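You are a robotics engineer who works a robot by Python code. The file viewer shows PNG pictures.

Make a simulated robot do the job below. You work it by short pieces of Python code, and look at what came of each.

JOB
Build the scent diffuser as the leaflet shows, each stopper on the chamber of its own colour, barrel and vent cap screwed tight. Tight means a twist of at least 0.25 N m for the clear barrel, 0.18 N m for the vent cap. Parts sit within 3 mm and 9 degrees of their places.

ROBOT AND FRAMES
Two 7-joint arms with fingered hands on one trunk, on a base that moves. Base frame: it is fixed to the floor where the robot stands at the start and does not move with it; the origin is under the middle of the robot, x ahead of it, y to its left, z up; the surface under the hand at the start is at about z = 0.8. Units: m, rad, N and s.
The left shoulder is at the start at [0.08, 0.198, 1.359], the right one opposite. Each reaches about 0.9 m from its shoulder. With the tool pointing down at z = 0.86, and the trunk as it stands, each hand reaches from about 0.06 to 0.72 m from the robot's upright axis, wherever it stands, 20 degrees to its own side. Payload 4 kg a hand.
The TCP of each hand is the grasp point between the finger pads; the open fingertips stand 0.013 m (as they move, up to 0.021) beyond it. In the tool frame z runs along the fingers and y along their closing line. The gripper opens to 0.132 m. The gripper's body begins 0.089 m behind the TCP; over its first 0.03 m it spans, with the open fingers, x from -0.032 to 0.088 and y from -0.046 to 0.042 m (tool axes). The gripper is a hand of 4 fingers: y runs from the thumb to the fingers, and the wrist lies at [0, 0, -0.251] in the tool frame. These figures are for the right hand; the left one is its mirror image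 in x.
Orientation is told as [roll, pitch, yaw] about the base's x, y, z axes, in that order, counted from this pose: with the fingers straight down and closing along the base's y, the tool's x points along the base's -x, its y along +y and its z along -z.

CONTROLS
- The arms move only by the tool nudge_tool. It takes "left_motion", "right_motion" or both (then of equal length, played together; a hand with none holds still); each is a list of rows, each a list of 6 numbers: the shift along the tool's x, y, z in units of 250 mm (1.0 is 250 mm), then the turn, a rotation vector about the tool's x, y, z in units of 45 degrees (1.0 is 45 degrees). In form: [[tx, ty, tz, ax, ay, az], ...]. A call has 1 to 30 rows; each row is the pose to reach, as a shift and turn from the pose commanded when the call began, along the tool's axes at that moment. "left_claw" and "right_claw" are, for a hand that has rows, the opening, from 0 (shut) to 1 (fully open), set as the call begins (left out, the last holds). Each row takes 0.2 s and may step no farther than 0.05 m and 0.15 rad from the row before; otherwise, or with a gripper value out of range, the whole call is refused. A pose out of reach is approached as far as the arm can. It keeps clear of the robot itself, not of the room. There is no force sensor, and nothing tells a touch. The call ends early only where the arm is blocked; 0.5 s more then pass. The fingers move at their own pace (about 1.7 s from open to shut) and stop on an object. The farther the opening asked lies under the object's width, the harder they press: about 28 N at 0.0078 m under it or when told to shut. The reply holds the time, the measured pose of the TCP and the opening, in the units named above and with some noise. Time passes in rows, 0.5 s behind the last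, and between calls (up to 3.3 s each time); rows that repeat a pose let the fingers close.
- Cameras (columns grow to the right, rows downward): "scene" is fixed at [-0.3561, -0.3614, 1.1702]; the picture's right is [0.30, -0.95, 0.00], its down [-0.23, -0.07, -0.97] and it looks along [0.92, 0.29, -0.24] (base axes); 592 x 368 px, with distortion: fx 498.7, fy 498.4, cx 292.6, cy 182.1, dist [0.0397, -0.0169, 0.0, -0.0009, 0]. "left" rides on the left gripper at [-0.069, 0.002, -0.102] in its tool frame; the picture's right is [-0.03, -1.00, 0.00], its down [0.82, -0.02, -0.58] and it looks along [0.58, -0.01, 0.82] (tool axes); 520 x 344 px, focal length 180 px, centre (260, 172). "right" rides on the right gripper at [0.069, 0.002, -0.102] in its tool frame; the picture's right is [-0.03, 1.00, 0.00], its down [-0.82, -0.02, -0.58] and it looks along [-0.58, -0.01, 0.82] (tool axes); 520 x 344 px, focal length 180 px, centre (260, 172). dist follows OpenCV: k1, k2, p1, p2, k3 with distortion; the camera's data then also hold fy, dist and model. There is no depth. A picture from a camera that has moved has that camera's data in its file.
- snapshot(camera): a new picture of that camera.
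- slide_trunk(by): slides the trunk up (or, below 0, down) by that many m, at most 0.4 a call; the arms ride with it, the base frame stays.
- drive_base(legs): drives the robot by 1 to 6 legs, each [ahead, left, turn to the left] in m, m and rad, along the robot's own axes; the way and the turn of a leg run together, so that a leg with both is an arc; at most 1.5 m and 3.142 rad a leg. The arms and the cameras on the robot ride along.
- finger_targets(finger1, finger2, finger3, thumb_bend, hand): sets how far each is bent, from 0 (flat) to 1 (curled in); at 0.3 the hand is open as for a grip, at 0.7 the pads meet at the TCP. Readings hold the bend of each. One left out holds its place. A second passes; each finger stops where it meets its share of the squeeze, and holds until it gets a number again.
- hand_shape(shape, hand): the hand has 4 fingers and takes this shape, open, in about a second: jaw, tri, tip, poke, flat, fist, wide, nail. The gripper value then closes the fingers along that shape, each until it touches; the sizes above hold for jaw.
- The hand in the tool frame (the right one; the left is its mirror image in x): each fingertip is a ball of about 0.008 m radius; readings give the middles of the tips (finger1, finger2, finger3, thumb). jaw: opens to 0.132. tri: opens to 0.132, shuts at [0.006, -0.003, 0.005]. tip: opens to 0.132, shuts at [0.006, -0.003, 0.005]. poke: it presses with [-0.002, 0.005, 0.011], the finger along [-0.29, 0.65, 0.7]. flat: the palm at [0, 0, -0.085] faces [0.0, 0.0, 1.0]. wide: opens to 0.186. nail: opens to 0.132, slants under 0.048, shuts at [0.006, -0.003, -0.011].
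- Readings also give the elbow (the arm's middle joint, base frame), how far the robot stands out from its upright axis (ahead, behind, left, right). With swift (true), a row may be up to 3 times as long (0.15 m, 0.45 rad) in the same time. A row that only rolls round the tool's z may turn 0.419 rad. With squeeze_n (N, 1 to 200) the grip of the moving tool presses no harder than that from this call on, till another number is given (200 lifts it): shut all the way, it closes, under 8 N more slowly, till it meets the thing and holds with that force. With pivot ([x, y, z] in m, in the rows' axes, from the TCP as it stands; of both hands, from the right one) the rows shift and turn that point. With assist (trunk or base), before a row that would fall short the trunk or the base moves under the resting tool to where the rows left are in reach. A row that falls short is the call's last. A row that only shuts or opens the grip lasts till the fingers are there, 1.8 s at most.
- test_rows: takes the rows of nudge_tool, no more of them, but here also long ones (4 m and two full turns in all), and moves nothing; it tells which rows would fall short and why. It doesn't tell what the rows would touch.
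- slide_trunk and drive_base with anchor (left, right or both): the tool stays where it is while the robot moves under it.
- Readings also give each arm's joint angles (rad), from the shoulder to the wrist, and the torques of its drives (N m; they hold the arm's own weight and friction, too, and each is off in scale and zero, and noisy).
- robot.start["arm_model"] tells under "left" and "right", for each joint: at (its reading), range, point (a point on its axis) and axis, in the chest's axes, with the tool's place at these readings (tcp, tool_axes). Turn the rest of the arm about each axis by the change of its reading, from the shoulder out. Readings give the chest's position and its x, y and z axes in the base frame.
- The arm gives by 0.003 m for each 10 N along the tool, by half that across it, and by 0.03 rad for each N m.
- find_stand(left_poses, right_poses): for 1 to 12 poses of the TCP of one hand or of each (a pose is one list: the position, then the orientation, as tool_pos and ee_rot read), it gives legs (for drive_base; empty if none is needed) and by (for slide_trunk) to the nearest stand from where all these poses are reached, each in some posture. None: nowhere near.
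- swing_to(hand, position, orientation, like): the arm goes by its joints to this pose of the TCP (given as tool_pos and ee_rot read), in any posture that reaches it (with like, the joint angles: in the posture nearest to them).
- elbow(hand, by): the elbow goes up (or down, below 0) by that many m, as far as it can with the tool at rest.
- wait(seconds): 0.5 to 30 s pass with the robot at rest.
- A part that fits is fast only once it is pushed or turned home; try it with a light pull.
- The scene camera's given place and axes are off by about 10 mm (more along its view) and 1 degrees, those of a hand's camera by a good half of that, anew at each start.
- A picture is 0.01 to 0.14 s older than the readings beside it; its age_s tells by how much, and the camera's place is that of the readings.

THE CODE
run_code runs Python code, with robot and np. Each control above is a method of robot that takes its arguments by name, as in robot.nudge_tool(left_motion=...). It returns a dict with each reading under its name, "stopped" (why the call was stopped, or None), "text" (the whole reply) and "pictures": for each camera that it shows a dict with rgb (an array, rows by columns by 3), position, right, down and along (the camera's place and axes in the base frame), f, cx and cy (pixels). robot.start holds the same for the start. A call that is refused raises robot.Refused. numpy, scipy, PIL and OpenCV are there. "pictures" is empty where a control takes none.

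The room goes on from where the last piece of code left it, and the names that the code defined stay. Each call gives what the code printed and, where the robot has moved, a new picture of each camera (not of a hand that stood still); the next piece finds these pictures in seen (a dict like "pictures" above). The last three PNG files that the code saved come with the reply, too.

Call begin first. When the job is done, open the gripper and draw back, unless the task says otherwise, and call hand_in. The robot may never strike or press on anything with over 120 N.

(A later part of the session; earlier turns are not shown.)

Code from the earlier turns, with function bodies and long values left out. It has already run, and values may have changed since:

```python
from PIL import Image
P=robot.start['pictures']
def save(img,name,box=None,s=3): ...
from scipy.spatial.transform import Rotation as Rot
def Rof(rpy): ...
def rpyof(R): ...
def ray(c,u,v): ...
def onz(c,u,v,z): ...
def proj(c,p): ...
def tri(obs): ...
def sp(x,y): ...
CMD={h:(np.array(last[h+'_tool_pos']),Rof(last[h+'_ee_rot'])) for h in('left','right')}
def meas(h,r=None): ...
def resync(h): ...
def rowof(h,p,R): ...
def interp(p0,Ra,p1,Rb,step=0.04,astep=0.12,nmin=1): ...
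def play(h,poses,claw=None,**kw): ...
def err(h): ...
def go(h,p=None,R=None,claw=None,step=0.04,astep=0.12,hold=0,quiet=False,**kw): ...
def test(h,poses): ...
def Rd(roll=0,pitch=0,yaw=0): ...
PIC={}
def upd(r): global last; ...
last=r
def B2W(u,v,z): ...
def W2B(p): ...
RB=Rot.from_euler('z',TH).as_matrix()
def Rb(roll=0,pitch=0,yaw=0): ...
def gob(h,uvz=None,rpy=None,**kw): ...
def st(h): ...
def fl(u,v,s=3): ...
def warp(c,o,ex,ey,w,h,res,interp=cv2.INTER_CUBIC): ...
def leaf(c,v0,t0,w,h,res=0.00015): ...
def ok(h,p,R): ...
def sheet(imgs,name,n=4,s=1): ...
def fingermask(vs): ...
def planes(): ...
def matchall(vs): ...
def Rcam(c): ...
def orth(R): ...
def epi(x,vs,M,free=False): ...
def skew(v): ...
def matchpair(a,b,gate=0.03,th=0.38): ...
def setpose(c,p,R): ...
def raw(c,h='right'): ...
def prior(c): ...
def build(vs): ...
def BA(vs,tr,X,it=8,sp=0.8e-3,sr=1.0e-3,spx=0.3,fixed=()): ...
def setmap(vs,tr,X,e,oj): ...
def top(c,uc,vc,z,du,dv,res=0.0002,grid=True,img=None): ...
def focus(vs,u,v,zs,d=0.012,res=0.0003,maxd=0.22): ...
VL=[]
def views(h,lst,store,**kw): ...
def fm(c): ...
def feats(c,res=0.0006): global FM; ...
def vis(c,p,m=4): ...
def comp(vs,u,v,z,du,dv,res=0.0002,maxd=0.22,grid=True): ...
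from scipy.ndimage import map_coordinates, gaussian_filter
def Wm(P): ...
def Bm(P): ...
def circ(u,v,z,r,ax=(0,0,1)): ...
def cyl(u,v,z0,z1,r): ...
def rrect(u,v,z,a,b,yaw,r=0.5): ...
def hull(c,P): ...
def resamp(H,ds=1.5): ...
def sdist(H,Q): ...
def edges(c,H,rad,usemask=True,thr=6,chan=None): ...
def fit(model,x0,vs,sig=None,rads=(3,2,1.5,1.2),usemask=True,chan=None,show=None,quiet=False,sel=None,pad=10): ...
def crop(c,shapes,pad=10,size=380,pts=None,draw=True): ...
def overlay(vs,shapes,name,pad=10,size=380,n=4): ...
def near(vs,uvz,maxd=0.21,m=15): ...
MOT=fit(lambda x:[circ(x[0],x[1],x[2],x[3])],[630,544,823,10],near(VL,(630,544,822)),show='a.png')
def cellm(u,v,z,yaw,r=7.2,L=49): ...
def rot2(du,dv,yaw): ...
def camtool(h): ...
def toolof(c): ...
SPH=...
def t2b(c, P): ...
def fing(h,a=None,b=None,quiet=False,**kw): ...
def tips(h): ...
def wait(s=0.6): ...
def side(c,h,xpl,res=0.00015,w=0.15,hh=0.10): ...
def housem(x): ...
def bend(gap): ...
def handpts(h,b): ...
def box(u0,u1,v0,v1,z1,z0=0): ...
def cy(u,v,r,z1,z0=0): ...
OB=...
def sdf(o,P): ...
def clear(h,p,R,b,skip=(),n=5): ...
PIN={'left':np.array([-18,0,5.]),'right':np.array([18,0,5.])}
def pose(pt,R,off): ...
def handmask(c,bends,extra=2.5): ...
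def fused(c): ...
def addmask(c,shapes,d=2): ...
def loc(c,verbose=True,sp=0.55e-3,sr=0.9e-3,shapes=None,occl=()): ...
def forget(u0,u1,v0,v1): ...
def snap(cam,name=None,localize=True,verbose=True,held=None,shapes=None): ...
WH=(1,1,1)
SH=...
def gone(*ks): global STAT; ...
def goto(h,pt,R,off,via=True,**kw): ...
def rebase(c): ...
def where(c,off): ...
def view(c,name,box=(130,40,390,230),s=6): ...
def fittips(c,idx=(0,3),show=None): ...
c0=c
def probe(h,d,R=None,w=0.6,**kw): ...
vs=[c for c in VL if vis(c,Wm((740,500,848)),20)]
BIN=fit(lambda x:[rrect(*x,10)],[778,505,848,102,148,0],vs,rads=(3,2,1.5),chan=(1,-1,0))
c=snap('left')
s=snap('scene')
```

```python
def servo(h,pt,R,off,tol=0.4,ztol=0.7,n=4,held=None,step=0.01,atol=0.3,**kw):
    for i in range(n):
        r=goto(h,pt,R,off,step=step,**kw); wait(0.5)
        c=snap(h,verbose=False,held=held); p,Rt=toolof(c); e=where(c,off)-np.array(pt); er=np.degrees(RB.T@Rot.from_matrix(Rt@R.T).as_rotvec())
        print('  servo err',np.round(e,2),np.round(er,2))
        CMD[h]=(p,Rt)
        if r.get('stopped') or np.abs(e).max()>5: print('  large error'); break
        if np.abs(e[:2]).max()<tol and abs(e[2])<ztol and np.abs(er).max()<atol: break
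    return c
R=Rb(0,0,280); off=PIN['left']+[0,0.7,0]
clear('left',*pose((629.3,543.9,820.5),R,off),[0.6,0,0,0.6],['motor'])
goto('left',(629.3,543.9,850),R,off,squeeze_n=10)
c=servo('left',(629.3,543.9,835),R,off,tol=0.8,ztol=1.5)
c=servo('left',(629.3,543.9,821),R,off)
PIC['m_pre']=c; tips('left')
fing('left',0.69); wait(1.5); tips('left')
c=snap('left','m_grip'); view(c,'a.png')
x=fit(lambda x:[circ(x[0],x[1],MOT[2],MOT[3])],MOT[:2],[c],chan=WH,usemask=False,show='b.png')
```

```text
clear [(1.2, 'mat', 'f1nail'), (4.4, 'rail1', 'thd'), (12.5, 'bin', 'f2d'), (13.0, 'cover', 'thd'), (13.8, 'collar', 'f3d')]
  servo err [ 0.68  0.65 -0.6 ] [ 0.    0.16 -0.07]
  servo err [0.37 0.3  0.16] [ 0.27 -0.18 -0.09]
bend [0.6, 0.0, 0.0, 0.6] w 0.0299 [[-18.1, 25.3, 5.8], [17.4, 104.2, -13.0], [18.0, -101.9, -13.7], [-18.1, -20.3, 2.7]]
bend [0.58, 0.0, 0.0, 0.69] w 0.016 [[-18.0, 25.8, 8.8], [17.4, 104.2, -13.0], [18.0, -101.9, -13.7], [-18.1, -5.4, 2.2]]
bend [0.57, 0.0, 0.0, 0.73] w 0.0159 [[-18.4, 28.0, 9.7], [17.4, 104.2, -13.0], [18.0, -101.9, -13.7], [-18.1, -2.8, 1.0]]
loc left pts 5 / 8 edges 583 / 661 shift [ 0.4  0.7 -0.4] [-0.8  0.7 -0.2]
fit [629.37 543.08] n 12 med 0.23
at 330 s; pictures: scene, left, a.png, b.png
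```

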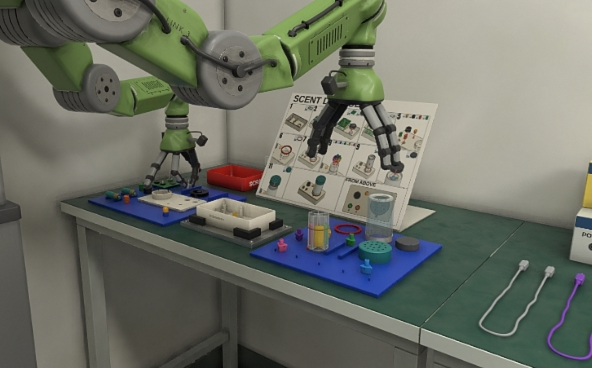

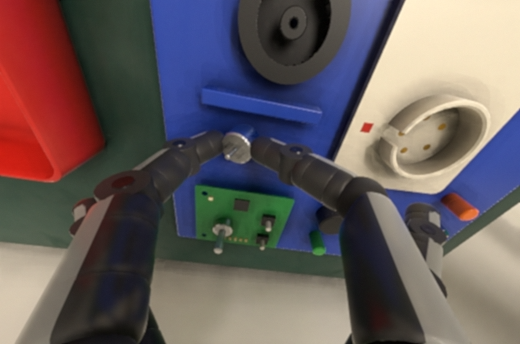

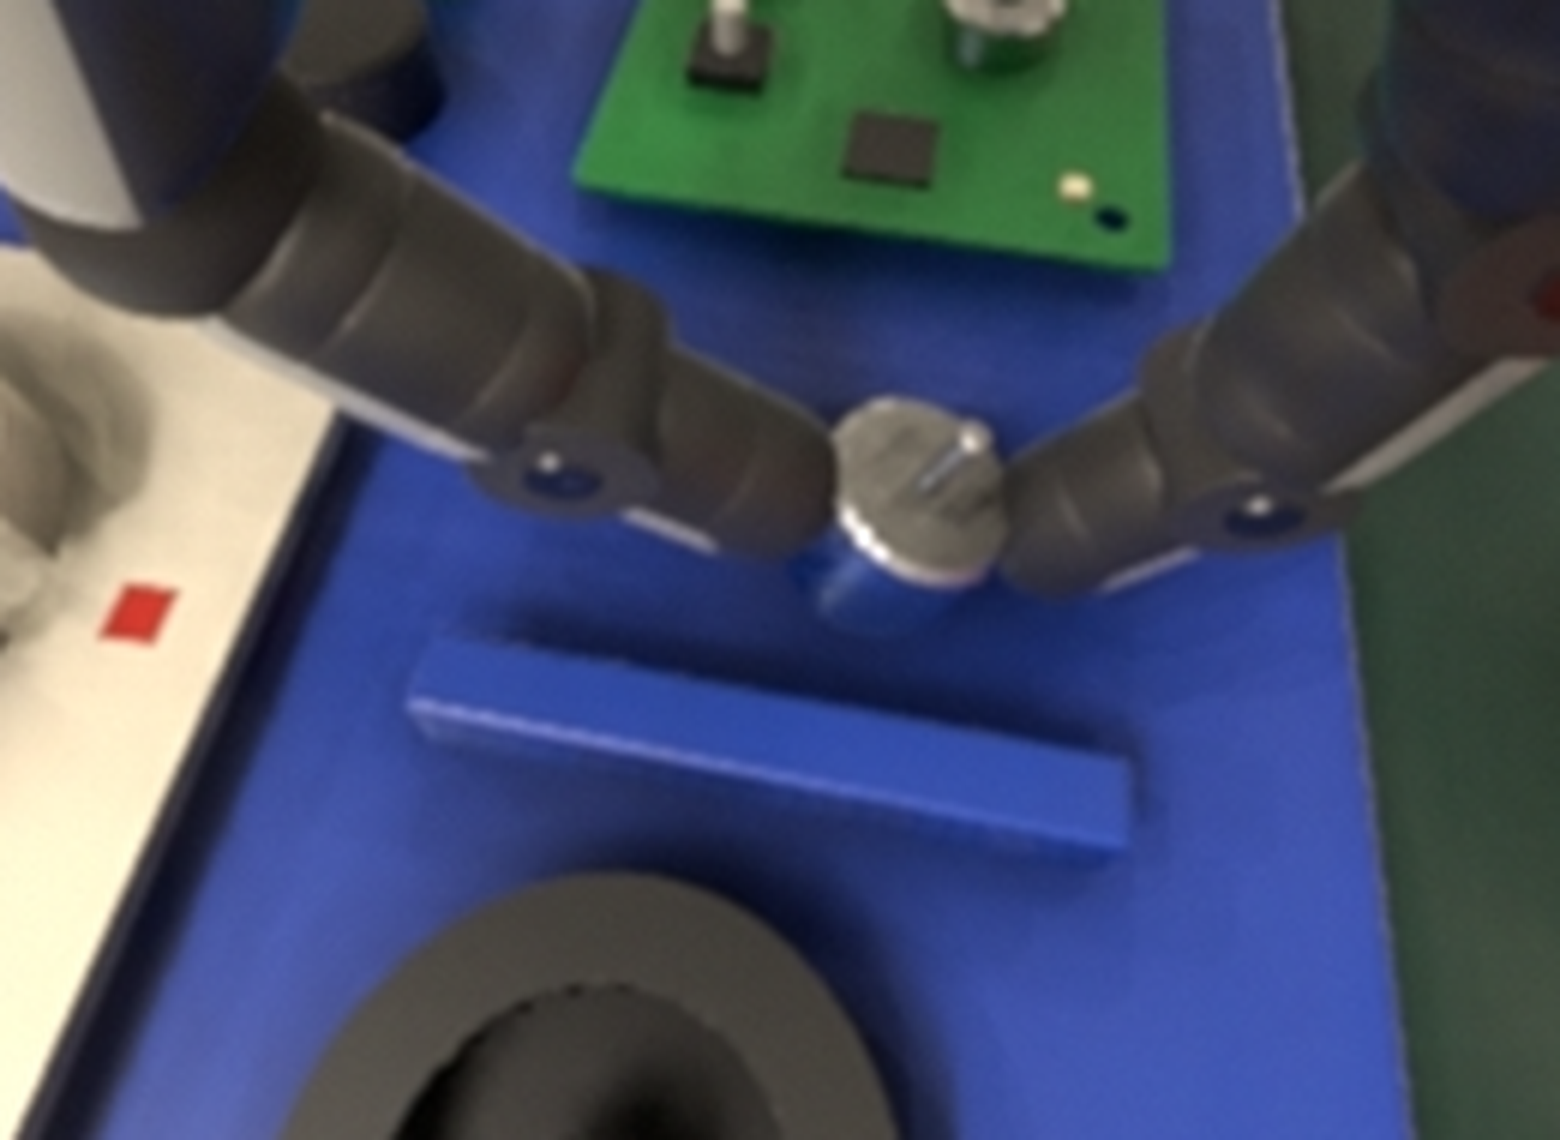

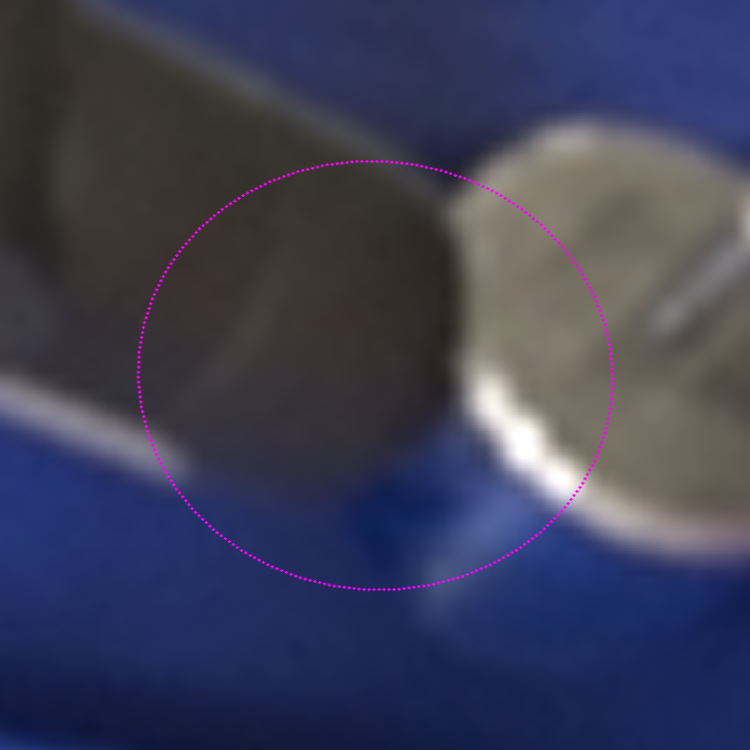

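```python
view(PIC['m_pre'],'a.png',s=5)
for t in (0.70,0.67,0.64,0.6):
    fing('left',thumb_bend=t)
wait(); tips('left')
c=snap('left'); view(c,'b.png',s=5)
```

```text
bend [0.57, 0.0, 0.0, 0.7] w 0.0188 [[-18.3, 29.0, 8.3], [17.4, 104.2, -13.0], [18.0, -101.9, -13.7], [-18.5, -4.3, 2.1]]
bend [0.57, 0.0, 0.0, 0.67] w 0.0236 [[-18.1, 28.2, 9.1], [17.4, 104.2, -13.0], [18.0, -101.9, -13.7], [-18.0, -10.1, 2.8]]
bend [0.57, 0.0, 0.0, 0.65] w 0.027 [[-18.1, 28.2, 9.1], [17.4, 104.2, -13.0], [18.0, -101.9, -13.7], [-18.6, -13.1, 3.3]]
bend [0.57, 0.0, 0.0, 0.61] w 0.0328 [[-18.1, 28.2, 9.1], [17.4, 104.2, -13.0], [18.0, -101.9, -13.7], [-19.8, -19.6, 2.6]]
bend [0.57, 0.0, 0.0, 0.61] w 0.0328 [[-18.1, 28.2, 9.1], [17.4, 104.2, -13.0], [18.0, -101.9, -13.7], [-19.8, -19.6, 2.6]]
loc left pts 7 / 13 edges 557 / 635 shift [ 0.1  0.5 -0.6] [-0.5  1.1 -0.3]
at 334 s; pictures: scene, left, a.png, b.png
```

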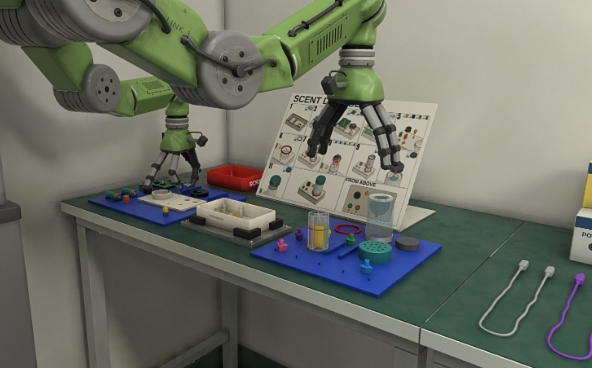

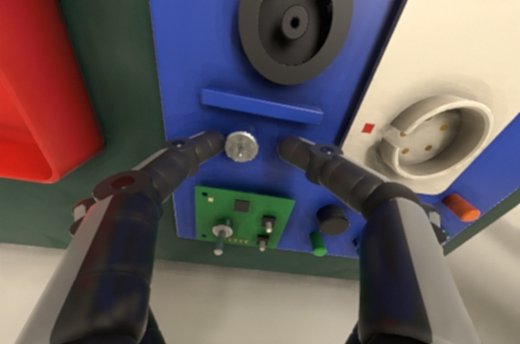

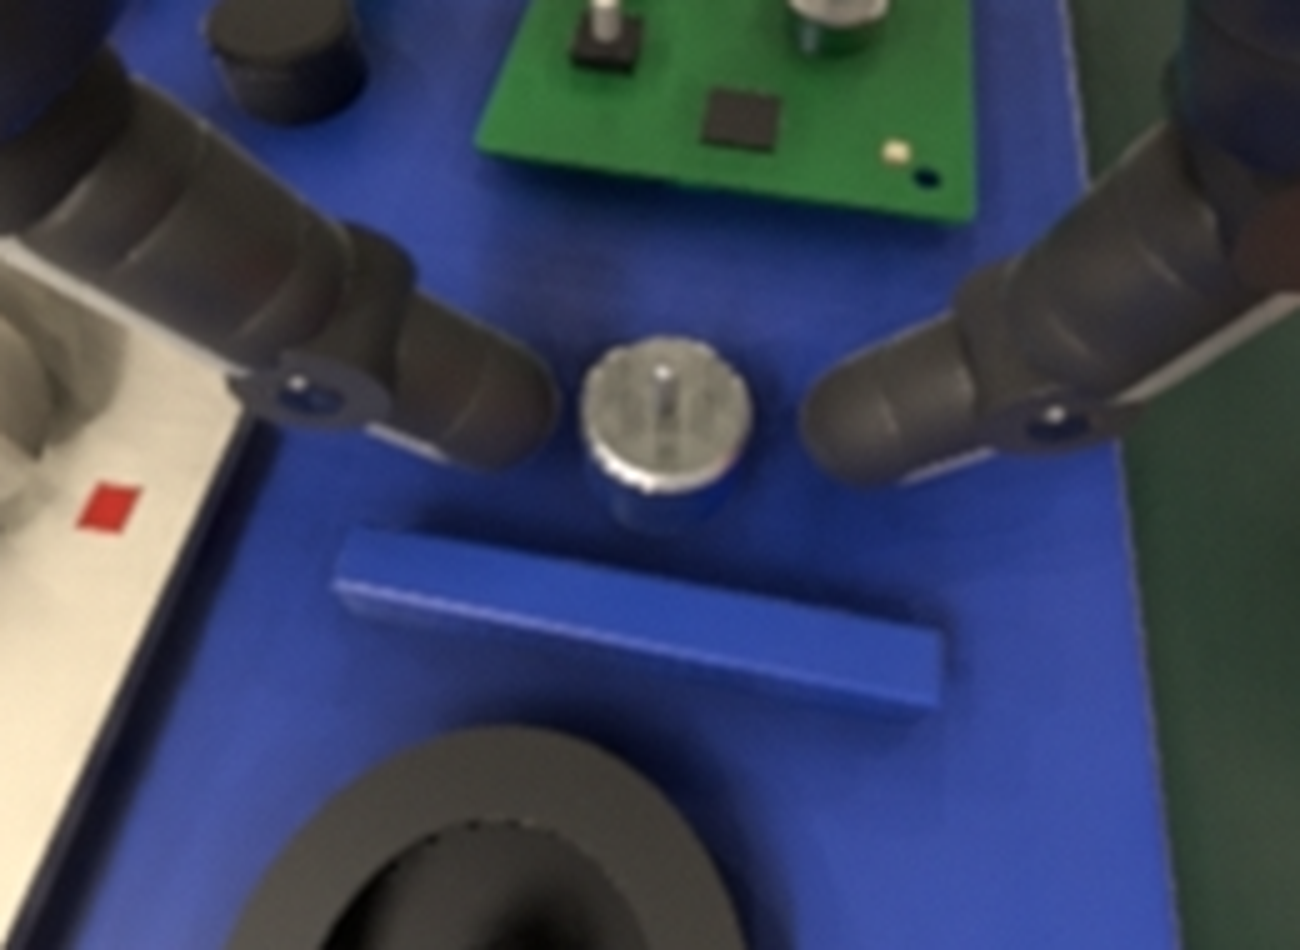

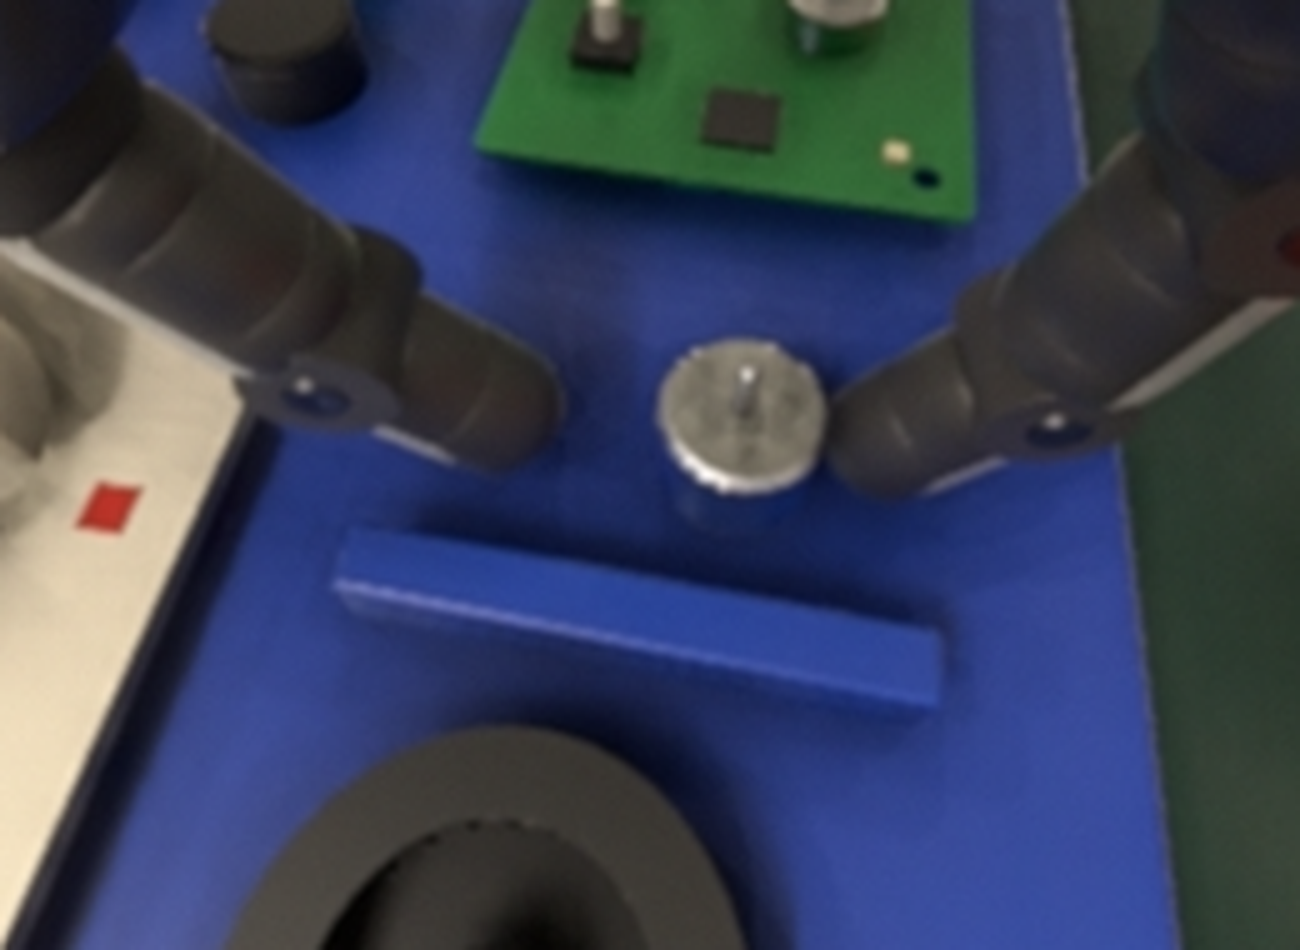

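```python
fing('left',finger1=0.55); 
p=Bm(CMD['left'][0]); go('left',Wm(p+[0,0,45]),step=0.01); wait(); tips('left')
def tt(h='left'): 
    t=np.array(last[h+'_fingertips'])*1e3; print('   ',last[h+'_bend'],np.round(t[0],1),np.round(t[3],1),np.round(t[1],1),np.round(t[2],1))
def fq(h,a=None,b=None,**kw): fing(h,a,b,quiet=True,**kw); tt(h)
print('small steps, spare flat')
for a in (0.58,0.6,0.61,0.62,0.63,0.64,0.65,0.66,0.6): fq('left',a)
wait(2); tt()
print('spare 0.15'); fq('left',None,0.15); wait(1); tt()
for a in (0.62,0.64,0.6): fq('left',a)
print('spare 0.3'); fq('left',None,0.3); wait(1); tt()
for a in (0.62,0.64,0.6): fq('left',a)
```

```text
bend [0.54, 0.0, 0.0, 0.6] w 0.038 [[-18.1, 34.0, 6.3], [17.4, 104.2, -13.0], [18.0, -101.9, -13.7], [-17.7, -19.3, 2.3]]
left uvz [0.6256 0.5612 0.8716] rpy [  0.3   0.2 -80.1] w 0.0368 err mm [-0.3 -0.5  0.4] deg [ 0.  -0.1  0. ] q [0.3  0.35 0.23 1.19 2.37 2.19 2.25]
bend [0.55, 0.0, 0.0, 0.6] w 0.0368 [[-17.6, 32.5, 5.8], [17.4, 104.2, -13.0], [18.0, -101.9, -13.7], [-17.7, -19.3, 2.3]]
small steps, spare flat
    [0.57, 0.0, 0.0, 0.57] [-17.9  30.    5.1] [-18.1 -23.6   1.8] [ 17.4 104.2 -13. ] [  18.  -101.9  -13.7]
    [0.6, 0.0, 0.0, 0.6] [-18.6  24.5   4.5] [-17.4 -18.5   1.8] [ 17.4 104.2 -13. ] [  18.  -101.9  -13.7]
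    [0.61, 0.0, 0.0, 0.61] [-18.   22.7   5.4] [-17.4 -18.1   2.1] [ 17.4 104.2 -13. ] [  18.  -101.9  -13.7]
    [0.62, 0.0, 0.0, 0.61] [-17.4  21.8   5. ] [-18.1 -17.7   1.8] [ 17.4 104.2 -13. ] [  18.  -101.9  -13.7]
    [0.63, 0.0, 0.0, 0.63] [-17.4  20.4   4.5] [-18.  -15.5   2.5] [ 17.4 104.2 -13. ] [  18.  -101.9  -13.7]
    [0.64, 0.0, 0.0, 0.65] [-17.9  18.1   5.4] [-18.3 -13.8   3.2] [ 17.4 104.2 -13. ] [  18.  -101.9  -13.7]
    [0.65, 0.0, 0.0, 0.65] [-17.8  16.6   5.3] [-18.4 -13.    2.9] [ 17.4 104.2 -13. ] [  18.  -101.9  -13.7]
    [0.66, 0.0, 0.0, 0.66] [-17.4  15.1   4.9] [-17.4 -11.3   2.8] [ 17.4 104.2 -13. ] [  18.  -101.9  -13.7]
    [0.6, 0.0, 0.0, 0.6] [-18.1  24.5   5.4] [-18.2 -21.5   3.1] [ 17.4 104.2 -13. ] [  18.  -101.9  -13.7]
    [0.6, 0.0, 0.0, 0.6] [-18.1  24.5   5.4] [-17.9 -20.2   1.6] [ 17.4 104.2 -13. ] [  18.  -101.9  -13.7]
spare 0.15
    [0.6, 0.15, 0.14, 0.6] [-18.1  24.5   5.4] [-17.5 -20.7   3. ] [17.9 89.8 -3.5] [ 18.2 -89.5  -2.5]
    [0.6, 0.15, 0.15, 0.6] [-18.1  24.5   5.4] [-17.7 -21.2   3.9] [17.9 89.8 -3.5] [ 18.2 -88.8  -3.1]
    [0.62, 0.15, 0.15, 0.62] [-18.3  21.6   4.2] [-17.9 -18.5   4.7] [17.9 89.8 -3.5] [ 18.2 -88.8  -3.1]
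    [0.64, 0.15, 0.15, 0.64] [-17.9  18.1   5.5] [-17.8 -16.1   4.1] [17.9 89.8 -3.5] [ 18.2 -88.8  -3.1]
    [0.6, 0.15, 0.15, 0.6] [-17.3  24.6   4.2] [-17.9 -23.4   5. ] [17.9 89.8 -3.5] [ 18.2 -88.8  -3.1]
spare 0.3
    [0.6, 0.3, 0.3, 0.6] [-17.3  24.6   4.2] [-17.9 -23.4   5. ] [17.6 73.8  4.6] [ 17.3 -74.    5.3]
    [0.6, 0.3, 0.3, 0.6] [-17.3  24.6   4.2] [-17.5 -24.4   5.2] [17.6 73.8  4.6] [ 18.3 -74.8   4.8]
    [0.62, 0.3, 0.3, 0.61] [-17.8  20.9   5.4] [-18.2 -20.6   5.1] [17.6 73.8  4.6] [ 18.3 -74.8   4.8]
    [0.64, 0.3, 0.3, 0.63] [-17.8  18.2   4.9] [-17.7 -18.    4.9] [17.6 73.8  4.6] [ 18.3 -74.8   4.8]
    [0.6, 0.3, 0.3, 0.6] [-17.8  24.6   4.3] [-18.  -24.    5.2] [17.6 73.8  4.6] [ 18.3 -74.8   4.8]
at 358 s; pictures: scene, left
```

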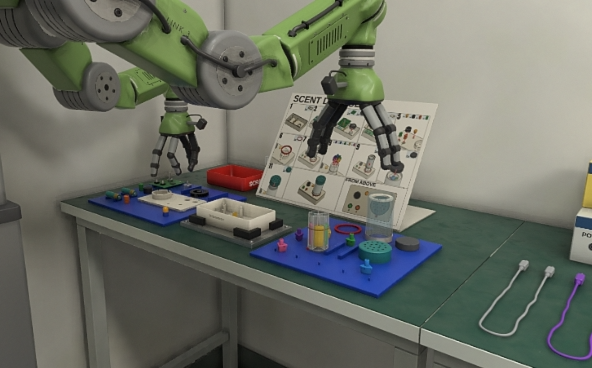

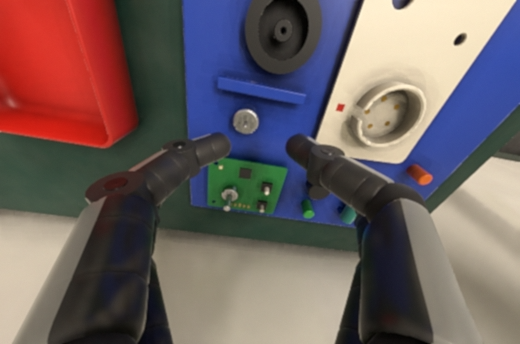

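```python
FAR={'left':np.array([18,0,5.]),'right':np.array([-18,0,5.])}
SH.pop('motor');STAT=list(SH.values())
c=snap('left'); MOT2=fit(lambda x:[circ(x[0],x[1],MOT[2],MOT[3])],[638.5,545.5],[c],chan=WH,rads=(4,2,1.5))
forget(615,660,528,560)
m=(*MOT2,820.8)
b=bend(24)
for yaw in (95,100,105,110,285,290):
    print(yaw,end=' '); clear('left',*pose(m,Rb(0,0,yaw),FAR['left']),[0,b,b,0],['motor'],4)
b=bend(22)
for yaw in (40,45,50,130,135,140,225,315):
    print(yaw,end=' '); clear('left',*pose((515.3,215.3,828),Rb(0,0,yaw),FAR['left']),[0,b,b,0],[],4)
```

```text
loc left pts 8 / 9 edges 577 / 617 shift [-0.3 -0.1 -0.6] [-0.5 -0.7 -0.4]
fit [638.47 545.39] n 54 med 0.17
95 clear [(1.4, 'bin', 'thd'), (1.5, 'mat', 'f2nail'), (8.6, 'rail1', 'f2d'), (15.6, 'cover', 'f1d')]
100 clear [(1.5, 'mat', 'f2nail'), (6.7, 'rail1', 'f2d'), (10.1, 'bin', 'thd'), (13.2, 'collar', 'f1d')]
105 clear [(1.5, 'mat', 'f2nail'), (4.8, 'rail1', 'f2d'), (5.4, 'collar', 'f1d'), (14.5, 'cover', 'f1d')]
110 clear [(0.8, 'collar', 'f1d'), (1.5, 'mat', 'f2nail'), (3.0, 'rail1', 'f2d'), (14.5, 'cover', 'f1d')]
285 clear [(-9.8, 'bin', 'f1d'), (1.5, 'mat', 'f2nail'), (4.8, 'rail1', 'f3d'), (10.3, 'collar', 'thd')]
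290 clear [(-9.8, 'bin', 'f1d'), (1.5, 'mat', 'f2nail'), (3.0, 'rail1', 'f3d'), (14.5, 'cover', 'thd')]
40 clear [(-5.3, 'wN', 'f1d'), (1.1, 'wL', 'f1nail'), (1.4, 'ring', 'f2d'), (2.7, 'floor', 'f2nail')]
45 clear [(-4.8, 'wN', 'f1d'), (1.4, 'ring', 'f3d'), (2.7, 'floor', 'f2nail'), (5.3, 'wL', 'f1d')]
50 clear [(1.4, 'ring', 'f2d'), (2.7, 'floor', 'f2nail'), (2.7, 'wN', 'f1d'), (5.2, 'wF', 'f3m')]
130 clear [(1.4, 'ring', 'f2d'), (2.7, 'floor', 'f2nail'), (2.7, 'wF', 'thd'), (5.2, 'wN', 'f2m')]
135 clear [(-4.8, 'wF', 'thd'), (1.4, 'ring', 'f2d'), (2.7, 'floor', 'f2nail'), (5.3, 'wL', 'thd')]
140 clear [(-5.4, 'wF', 'thd'), (-1.1, 'p4', 'thd'), (1.1, 'wL', 'thnail'), (1.4, 'ring', 'f2d')]
225 clear [(1.4, 'ring', 'f3d'), (2.7, 'floor', 'f2nail'), (5.4, 'wR', 'f2m'), (7.2, 'wF', 'f2m')]
315 clear [(1.4, 'ring', 'f3d'), (2.7, 'floor', 'f2nail'), (5.4, 'wR', 'f3m'), (7.2, 'wF', 'f2m')]
at 358 s; pictures: none, as the robot has not moved
```

```python
OB['motor']=cy(*MOT2,10,834); SH['motor']=(circ(*MOT2,*MOT[2:]),WH); STAT=list(SH.values())
fing('left',0.0,0.61,quiet=True)
off=FAR['left']
goto('left',(600,545,885),Rb(0,0,190),off); R=Rb(0,0,100)
goto('left',(*MOT2,880),R,off); tt()
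c=servo('left',(*MOT2,843),R,off,tol=0.8,ztol=1.5)
fq('left',None,0.62)
c=servo('left',(*MOT2,821),R,off)
def t4(h):
    t=np.array(last[h+'_fingertips'])*1e3; print('   ',last[h+'_bend'],np.round(t,1).tolist(),'gaps near %.1f far %.1f'%(np.linalg.norm(t[0]-t[3])-16,np.linalg.norm(t[1]-t[2])-16))
def fq(h,a=None,b=None,**kw): fing(h,a,b,quiet=True,**kw); t4(h)
fittips(c,(1,2))
for a in (0.63,0.64,0.65,0.665): fq('left',None,a)
c=snap('left','m_grip'); view(c,'a.png',(150,90,370,250),7)
```

```text
[0.0, 0.61, 0.61, 0.17] [-18.6 105.6 -13.8] [ -18.2 -104.6  -14. ] [18.9 22.7  6.2] [ 17.5 -23.3   5.8]
  servo err [-1.11  0.35  0.94] [-0.05 -0.03  0.12]
  servo err [0.23 0.51 0.17] [-0.04 -0.05  0.13]
    [0.0, 0.62, 0.62, 0.17] [-18.6 105.6 -13.8] [ -18.2 -104.6  -14. ] [18.5 20.6  5. ] [ 18.4 -20.8   5.2]
  servo err [ 0.75 -0.95 -1.05] [-0.06 -0.03  0.07]
  servo err [-0.41 -0.64  0.58] [-0.1   0.06 -0.41]
  servo err [ 0.08  0.41 -0.27] [-0.08  0.08  0.08]
  servo err [ 0.09  0.44 -0.31] [-0.11  0.1   0.07]
tips seen [[19.2, 20.6, 5.0], [18.5, -21.5, 5.2]]
    [0.0, 0.63, 0.63, 0.18] [[-18.6, 105.6, -13.8], [17.9, 18.7, 4.2], [17.8, -19.2, 5.2], [-17.7, -104.1, -13.6]] gaps near 193.7 far 21.9
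    [0.0, 0.64, 0.64, 0.19] [[-18.6, 105.6, -13.8], [17.8, 18.2, 4.9], [18.1, -18.5, 4.9], [-17.7, -104.1, -13.6]] gaps near 193.7 far 20.7
    [0.0, 0.65, 0.65, 0.19] [[-18.6, 105.6, -13.8], [18.1, 16.4, 4.4], [18.4, -16.1, 5.1], [-17.7, -104.1, -13.6]] gaps near 193.7 far 16.5
    [0.0, 0.65, 0.65, 0.2] [[-18.6, 105.6, -13.8], [17.7, 16.0, 5.0], [18.0, -16.2, 6.3], [-17.7, -104.1, -13.6]] gaps near 193.7 far 16.2
loc left pts 9 / 13 edges 549 / 661 shift [ 0.4 -0.5 -0.6] [0.9 0.8 0. ]
at 378 s; pictures: scene, left, a.png
```

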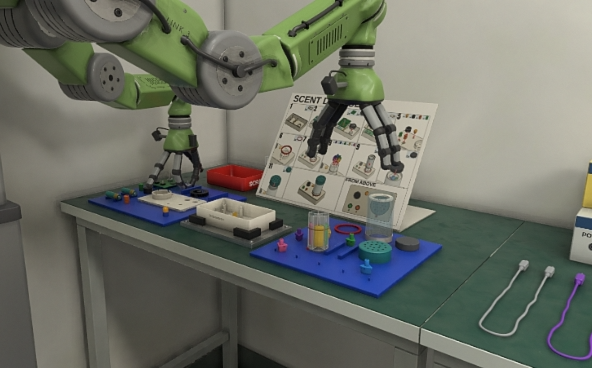

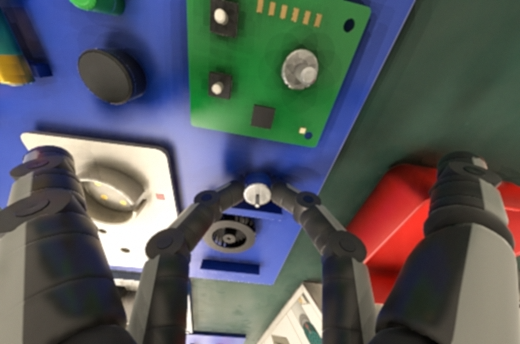

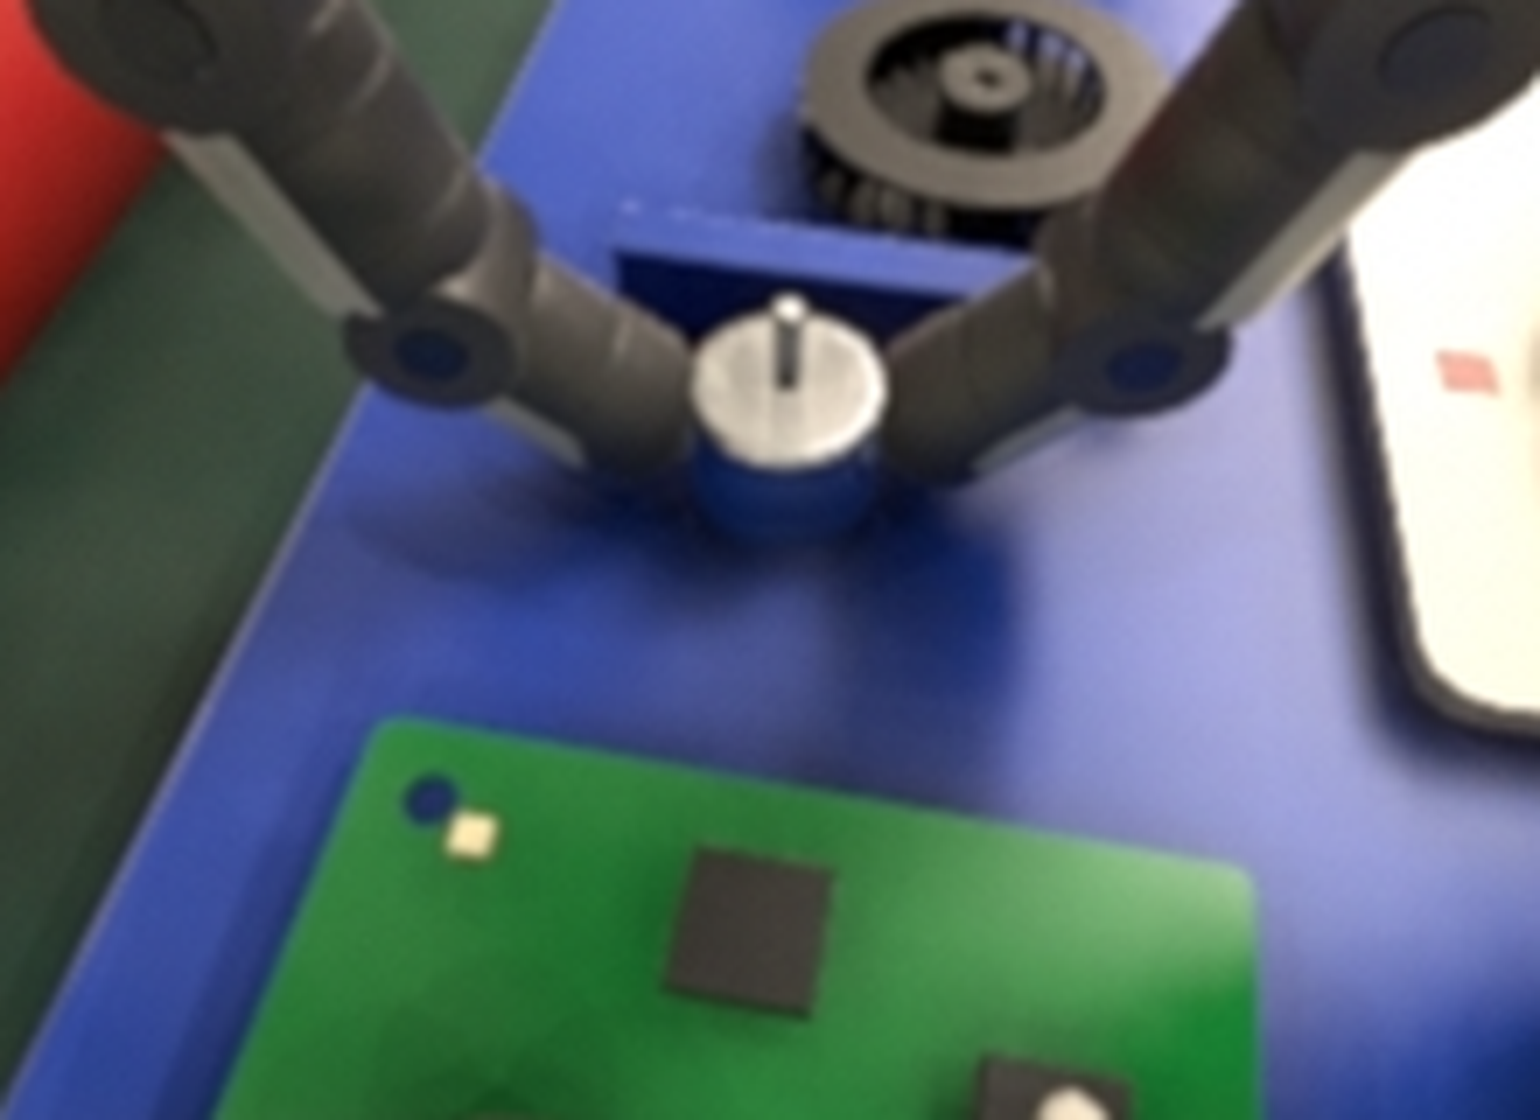

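```python
def b2t(c,P):
    p,R=toolof(c); return (Wm(P)-p)@R*1e3
def blob(c,p0,r=3,sign=1,ch=(1,1,1)):
    I=c['rgb'].astype(float)@np.array(ch,float)*sign; p=np.array(p0,float)
    Ig=gaussian_filter(I,0.7)-gaussian_filter(I,r)
    x,y=int(round(p[0])),int(round(p[1])); w=Ig[y-r:y+r+1,x-r:x+r+1]; j,i=np.unravel_index(w.argmax(),w.shape); x+=i-r;y+=j-r
    dx=0.5*(Ig[y,x-1]-Ig[y,x+1])/(Ig[y,x-1]-2*Ig[y,x]+Ig[y,x+1]); dy=0.5*(Ig[y-1,x]-Ig[y+1,x])/(Ig[y-1,x]-2*Ig[y,x]+Ig[y+1,x])
    return np.array([x+dx,y+dy])
obs=[(c_,*blob(c_,proj(c_,Wm((MOT[0],MOT[1],833))))) for c_ in near(VL,(630,544,822))[:10]]
p,e=tri(obs); print('shaft tip',Bm(p),np.round(e,1).tolist())
def inhand(c,model,x0,**kw): return fit(lambda x:[t2b(c,P) for P in model(x)],x0,[c],usemask=False,**kw)
g=PIC['m_grip']; t0=b2t(g,(*MOT2,MOT[2])); print(t0)
mh=inhand(g,lambda x:[circ(x[0],x[1],t0[2],MOT[3])],t0[:2],chan=WH)
def up(h,dz,step=0.008,**kw): return go(h,CMD[h][0]+[0,0,dz*1e-3],step=step,quiet=True,**kw)
gone('motor'); up('left',25); wait(); t4('left')
c=snap('left'); mh2=inhand(c,lambda x:[circ(x[0],x[1],t0[2],MOT[3])],mh,chan=WH)
sheet([crop(k,[t2b(k,circ(*mh,t0[2],MOT[3])),t2b(k,circ(*mh,t0[2]-10,1.5)),t2b(k,circ(*mh,t0[2]+14.5,10))],size=700) for k in(g,c)],'a.png',2)
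```

```text
shaft tip [628.4819 542.9922 834.8528] [[-0.3, 0.7], [0.1, 0.7], [0.2, 0.1], [-0.9, -0.1], [-0.2, 0.3], [-1.2, -1.0], [-0.0, 0.1], [2.1, -0.1], [-0.6, -0.1], [-1.6, 1.3]]
[18.4     0.1652  2.5869]
fit [18.61 -0.27] n 43 med 0.27
    [0.0, 0.65, 0.65, 0.2] [[-18.6, 105.6, -13.8], [17.7, 16.0, 5.0], [18.0, -16.2, 6.3], [-17.7, -104.2, -14.0]] gaps near 193.8 far 16.2
loc left pts 12 / 17 edges 611 / 647 shift [-0.3  0.5 -0.2] [ 0.8  0.9 -0.2]
fit [18.35 -0.53] n 38 med 0.27
at 380 s; pictures: scene, left, a.png
```

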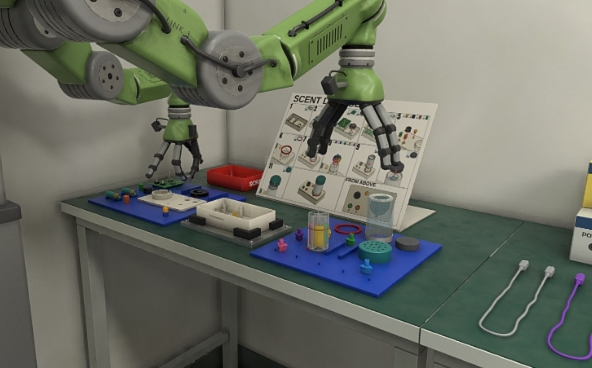

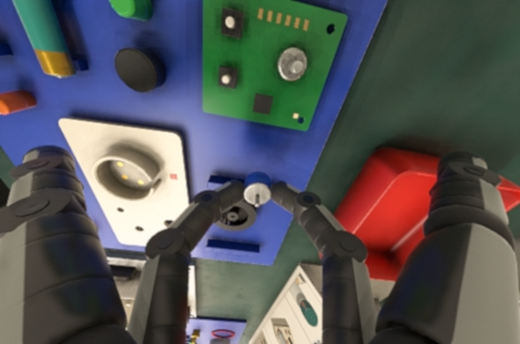

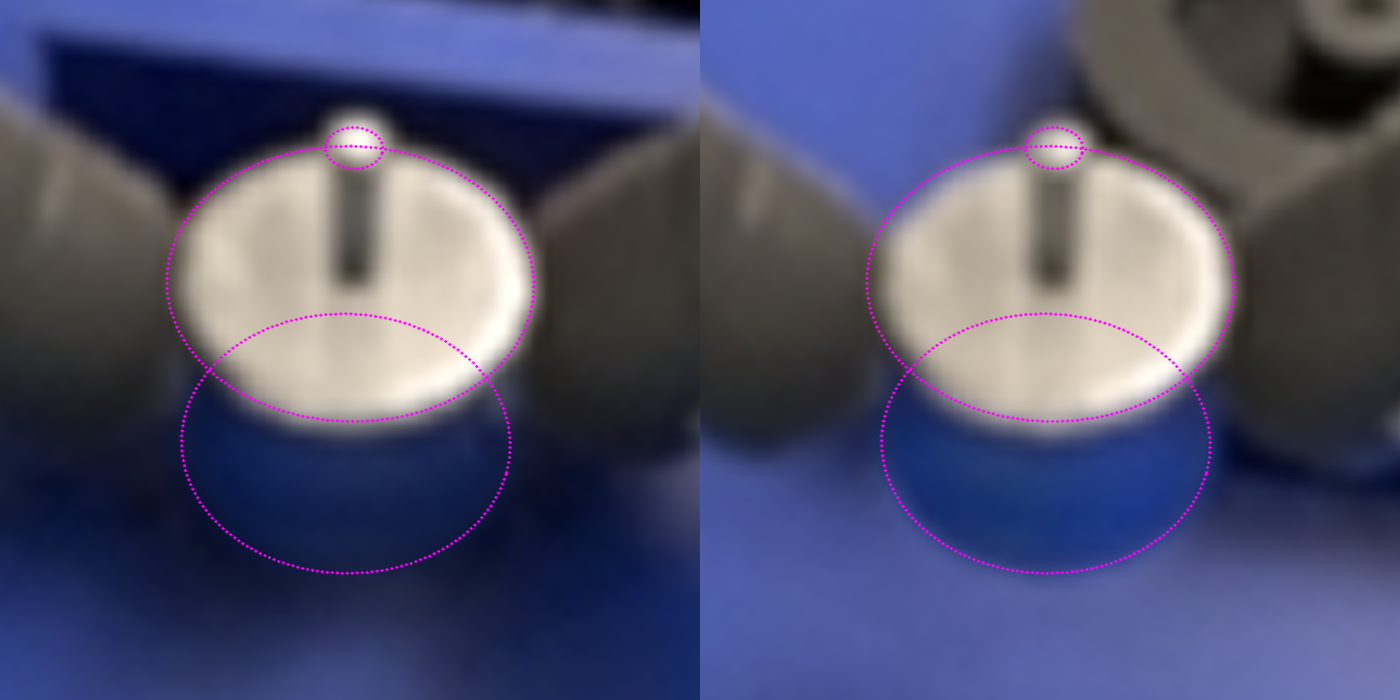

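```python
off=np.array([18.4,-0.3,t0[2]+14.5])   # motor's bottom centre
held=[cyl(off[0],off[1],off[2],off[2]-25,10.5)]
goto('left',(600,500,880),Rb(0,0,130),off)
R=Rb(0,0,225); goto('left',(515.3,260,880),R,off)
goto('left',(515.3,215.3,860),R,off,step=0.02)
c=servo('left',(515.3,215.3,840),R,off,tol=0.8,ztol=1.5,held=held)
c=servo('left',(515.3,215.3,822.5),R,off,tol=0.25,ztol=0.8,held=held,n=5)
loc(c,occl=[t2b(c,held[0])])
mh2=inhand(c,lambda x:[circ(x[0],x[1],t0[2],MOT[3])],mh,chan=WH)
sh=[t2b(c,circ(off[0],off[1],t0[2],10)),t2b(c,circ(*off,10)),SH['ringo'][0],SH['ringi'][0]]
sheet([crop(c,sh,size=750),crop(c,sh,size=750,draw=False)],'a.png',2)
```

```text
servo err [-0.58  0.22 -0.64] [ 0.01 -0.22 -0.05]
  servo err [0.41 0.54 0.07] [ 0.14 -0.01  0.01]
  servo err [-0.06  0.14  0.35] [ 0.15 -0.01 -0.01]
loc left pts 5 / 9 edges 168 / 195 shift [-0.2  0.2 -1. ] [ 0.1 -0.1 -0.3]
fit [17.9  -0.13] n 32 med 0.2
at 390 s; pictures: scene, left, a.png
```

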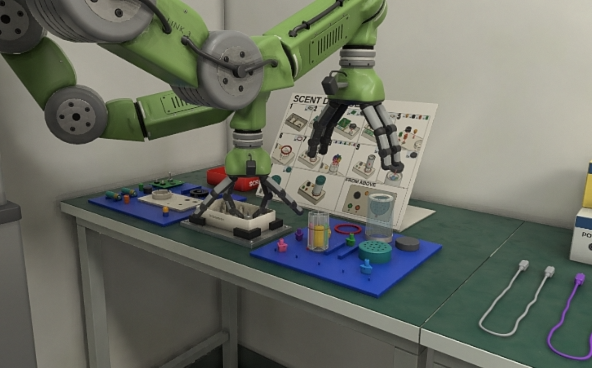

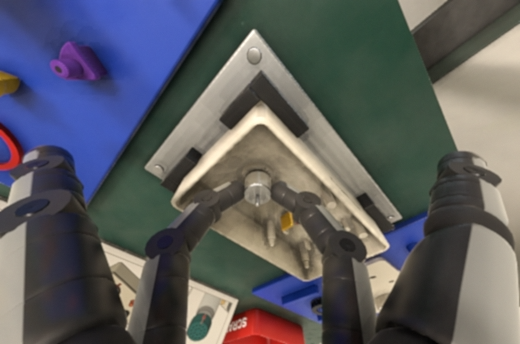

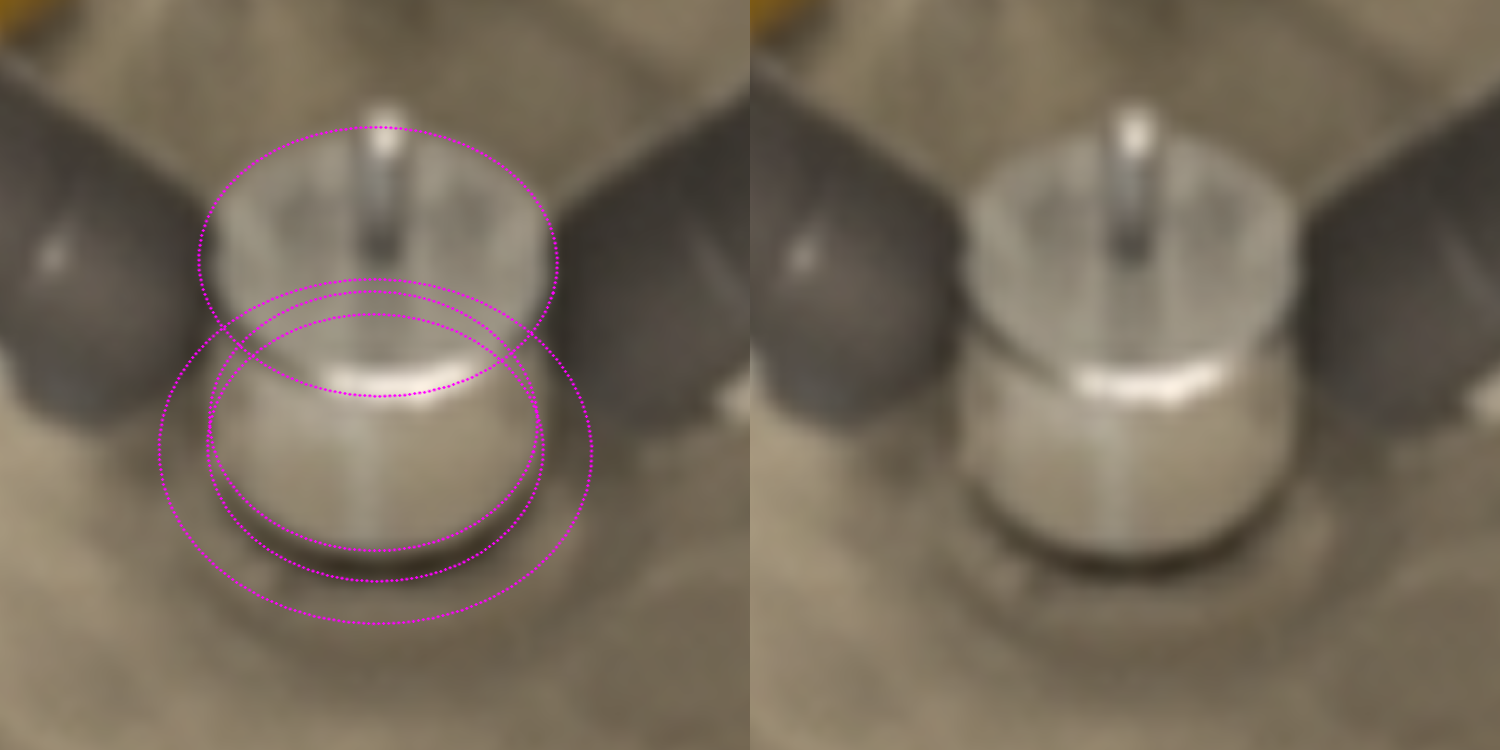

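```python
off=np.array([18.2,-0.05,off[2]])
ims=[]
def stepdown(h,pt,R,off,zs,held,shapes,size=500,correct=True):
    ims=[]
    for z in zs:
        goto(h,(pt[0],pt[1],z),R,off,step=0.002); wait(0.5)
        c=snap(h,verbose=False,held=held); e=where(c,off)-[pt[0],pt[1],z]; print('z',z,'err',np.round(e,2),'tips',np.round(c['tips'][[1,2,0,3]][:,1:],1).tolist(),np.round(last[h+'_joint torques'],1))
        ims.append(crop(c,shapes(c),size=size))
        if correct:
            p,Rt=CMD[h]; CMD[h]=(p+Wm([e[0],e[1],0])*0.7,Rt)
        if np.abs(e).max()>2.5: print('halt'); break
    sheet(ims,'a.png',min(3,len(ims))); return c
c=stepdown('left',(515.3,215.3),R,off,[820.5,818.5,816.5],held,lambda c:[t2b(c,circ(off[0],off[1],t0[2],10)),SH['ringo'][0]])
```

```text
z 820.5 err [-0.12 -0.29 -1.43] tips [[16.0, 5.0], [-16.2, 6.3], [105.6, -13.8], [-104.2, -14.0]] [-0.1 10.8  9.4  7.3  0.2  0.2  0. ]
z 818.5 err [ 1.23 -0.62 -1.94] tips [[16.0, 5.0], [-16.2, 6.3], [105.6, -13.8], [-104.2, -14.0]] [-0.2 11.1  9.6  7.2  0.2  0.2  0. ]
z 816.5 err [-0.21 -0.3  -0.93] tips [[16.0, 5.0], [-16.2, 6.3], [105.6, -13.8], [-104.2, -14.0]] [-0.1  9.9  8.6  6.4  0.2  0.4  0. ]
at 393 s; pictures: scene, left, a.png
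```

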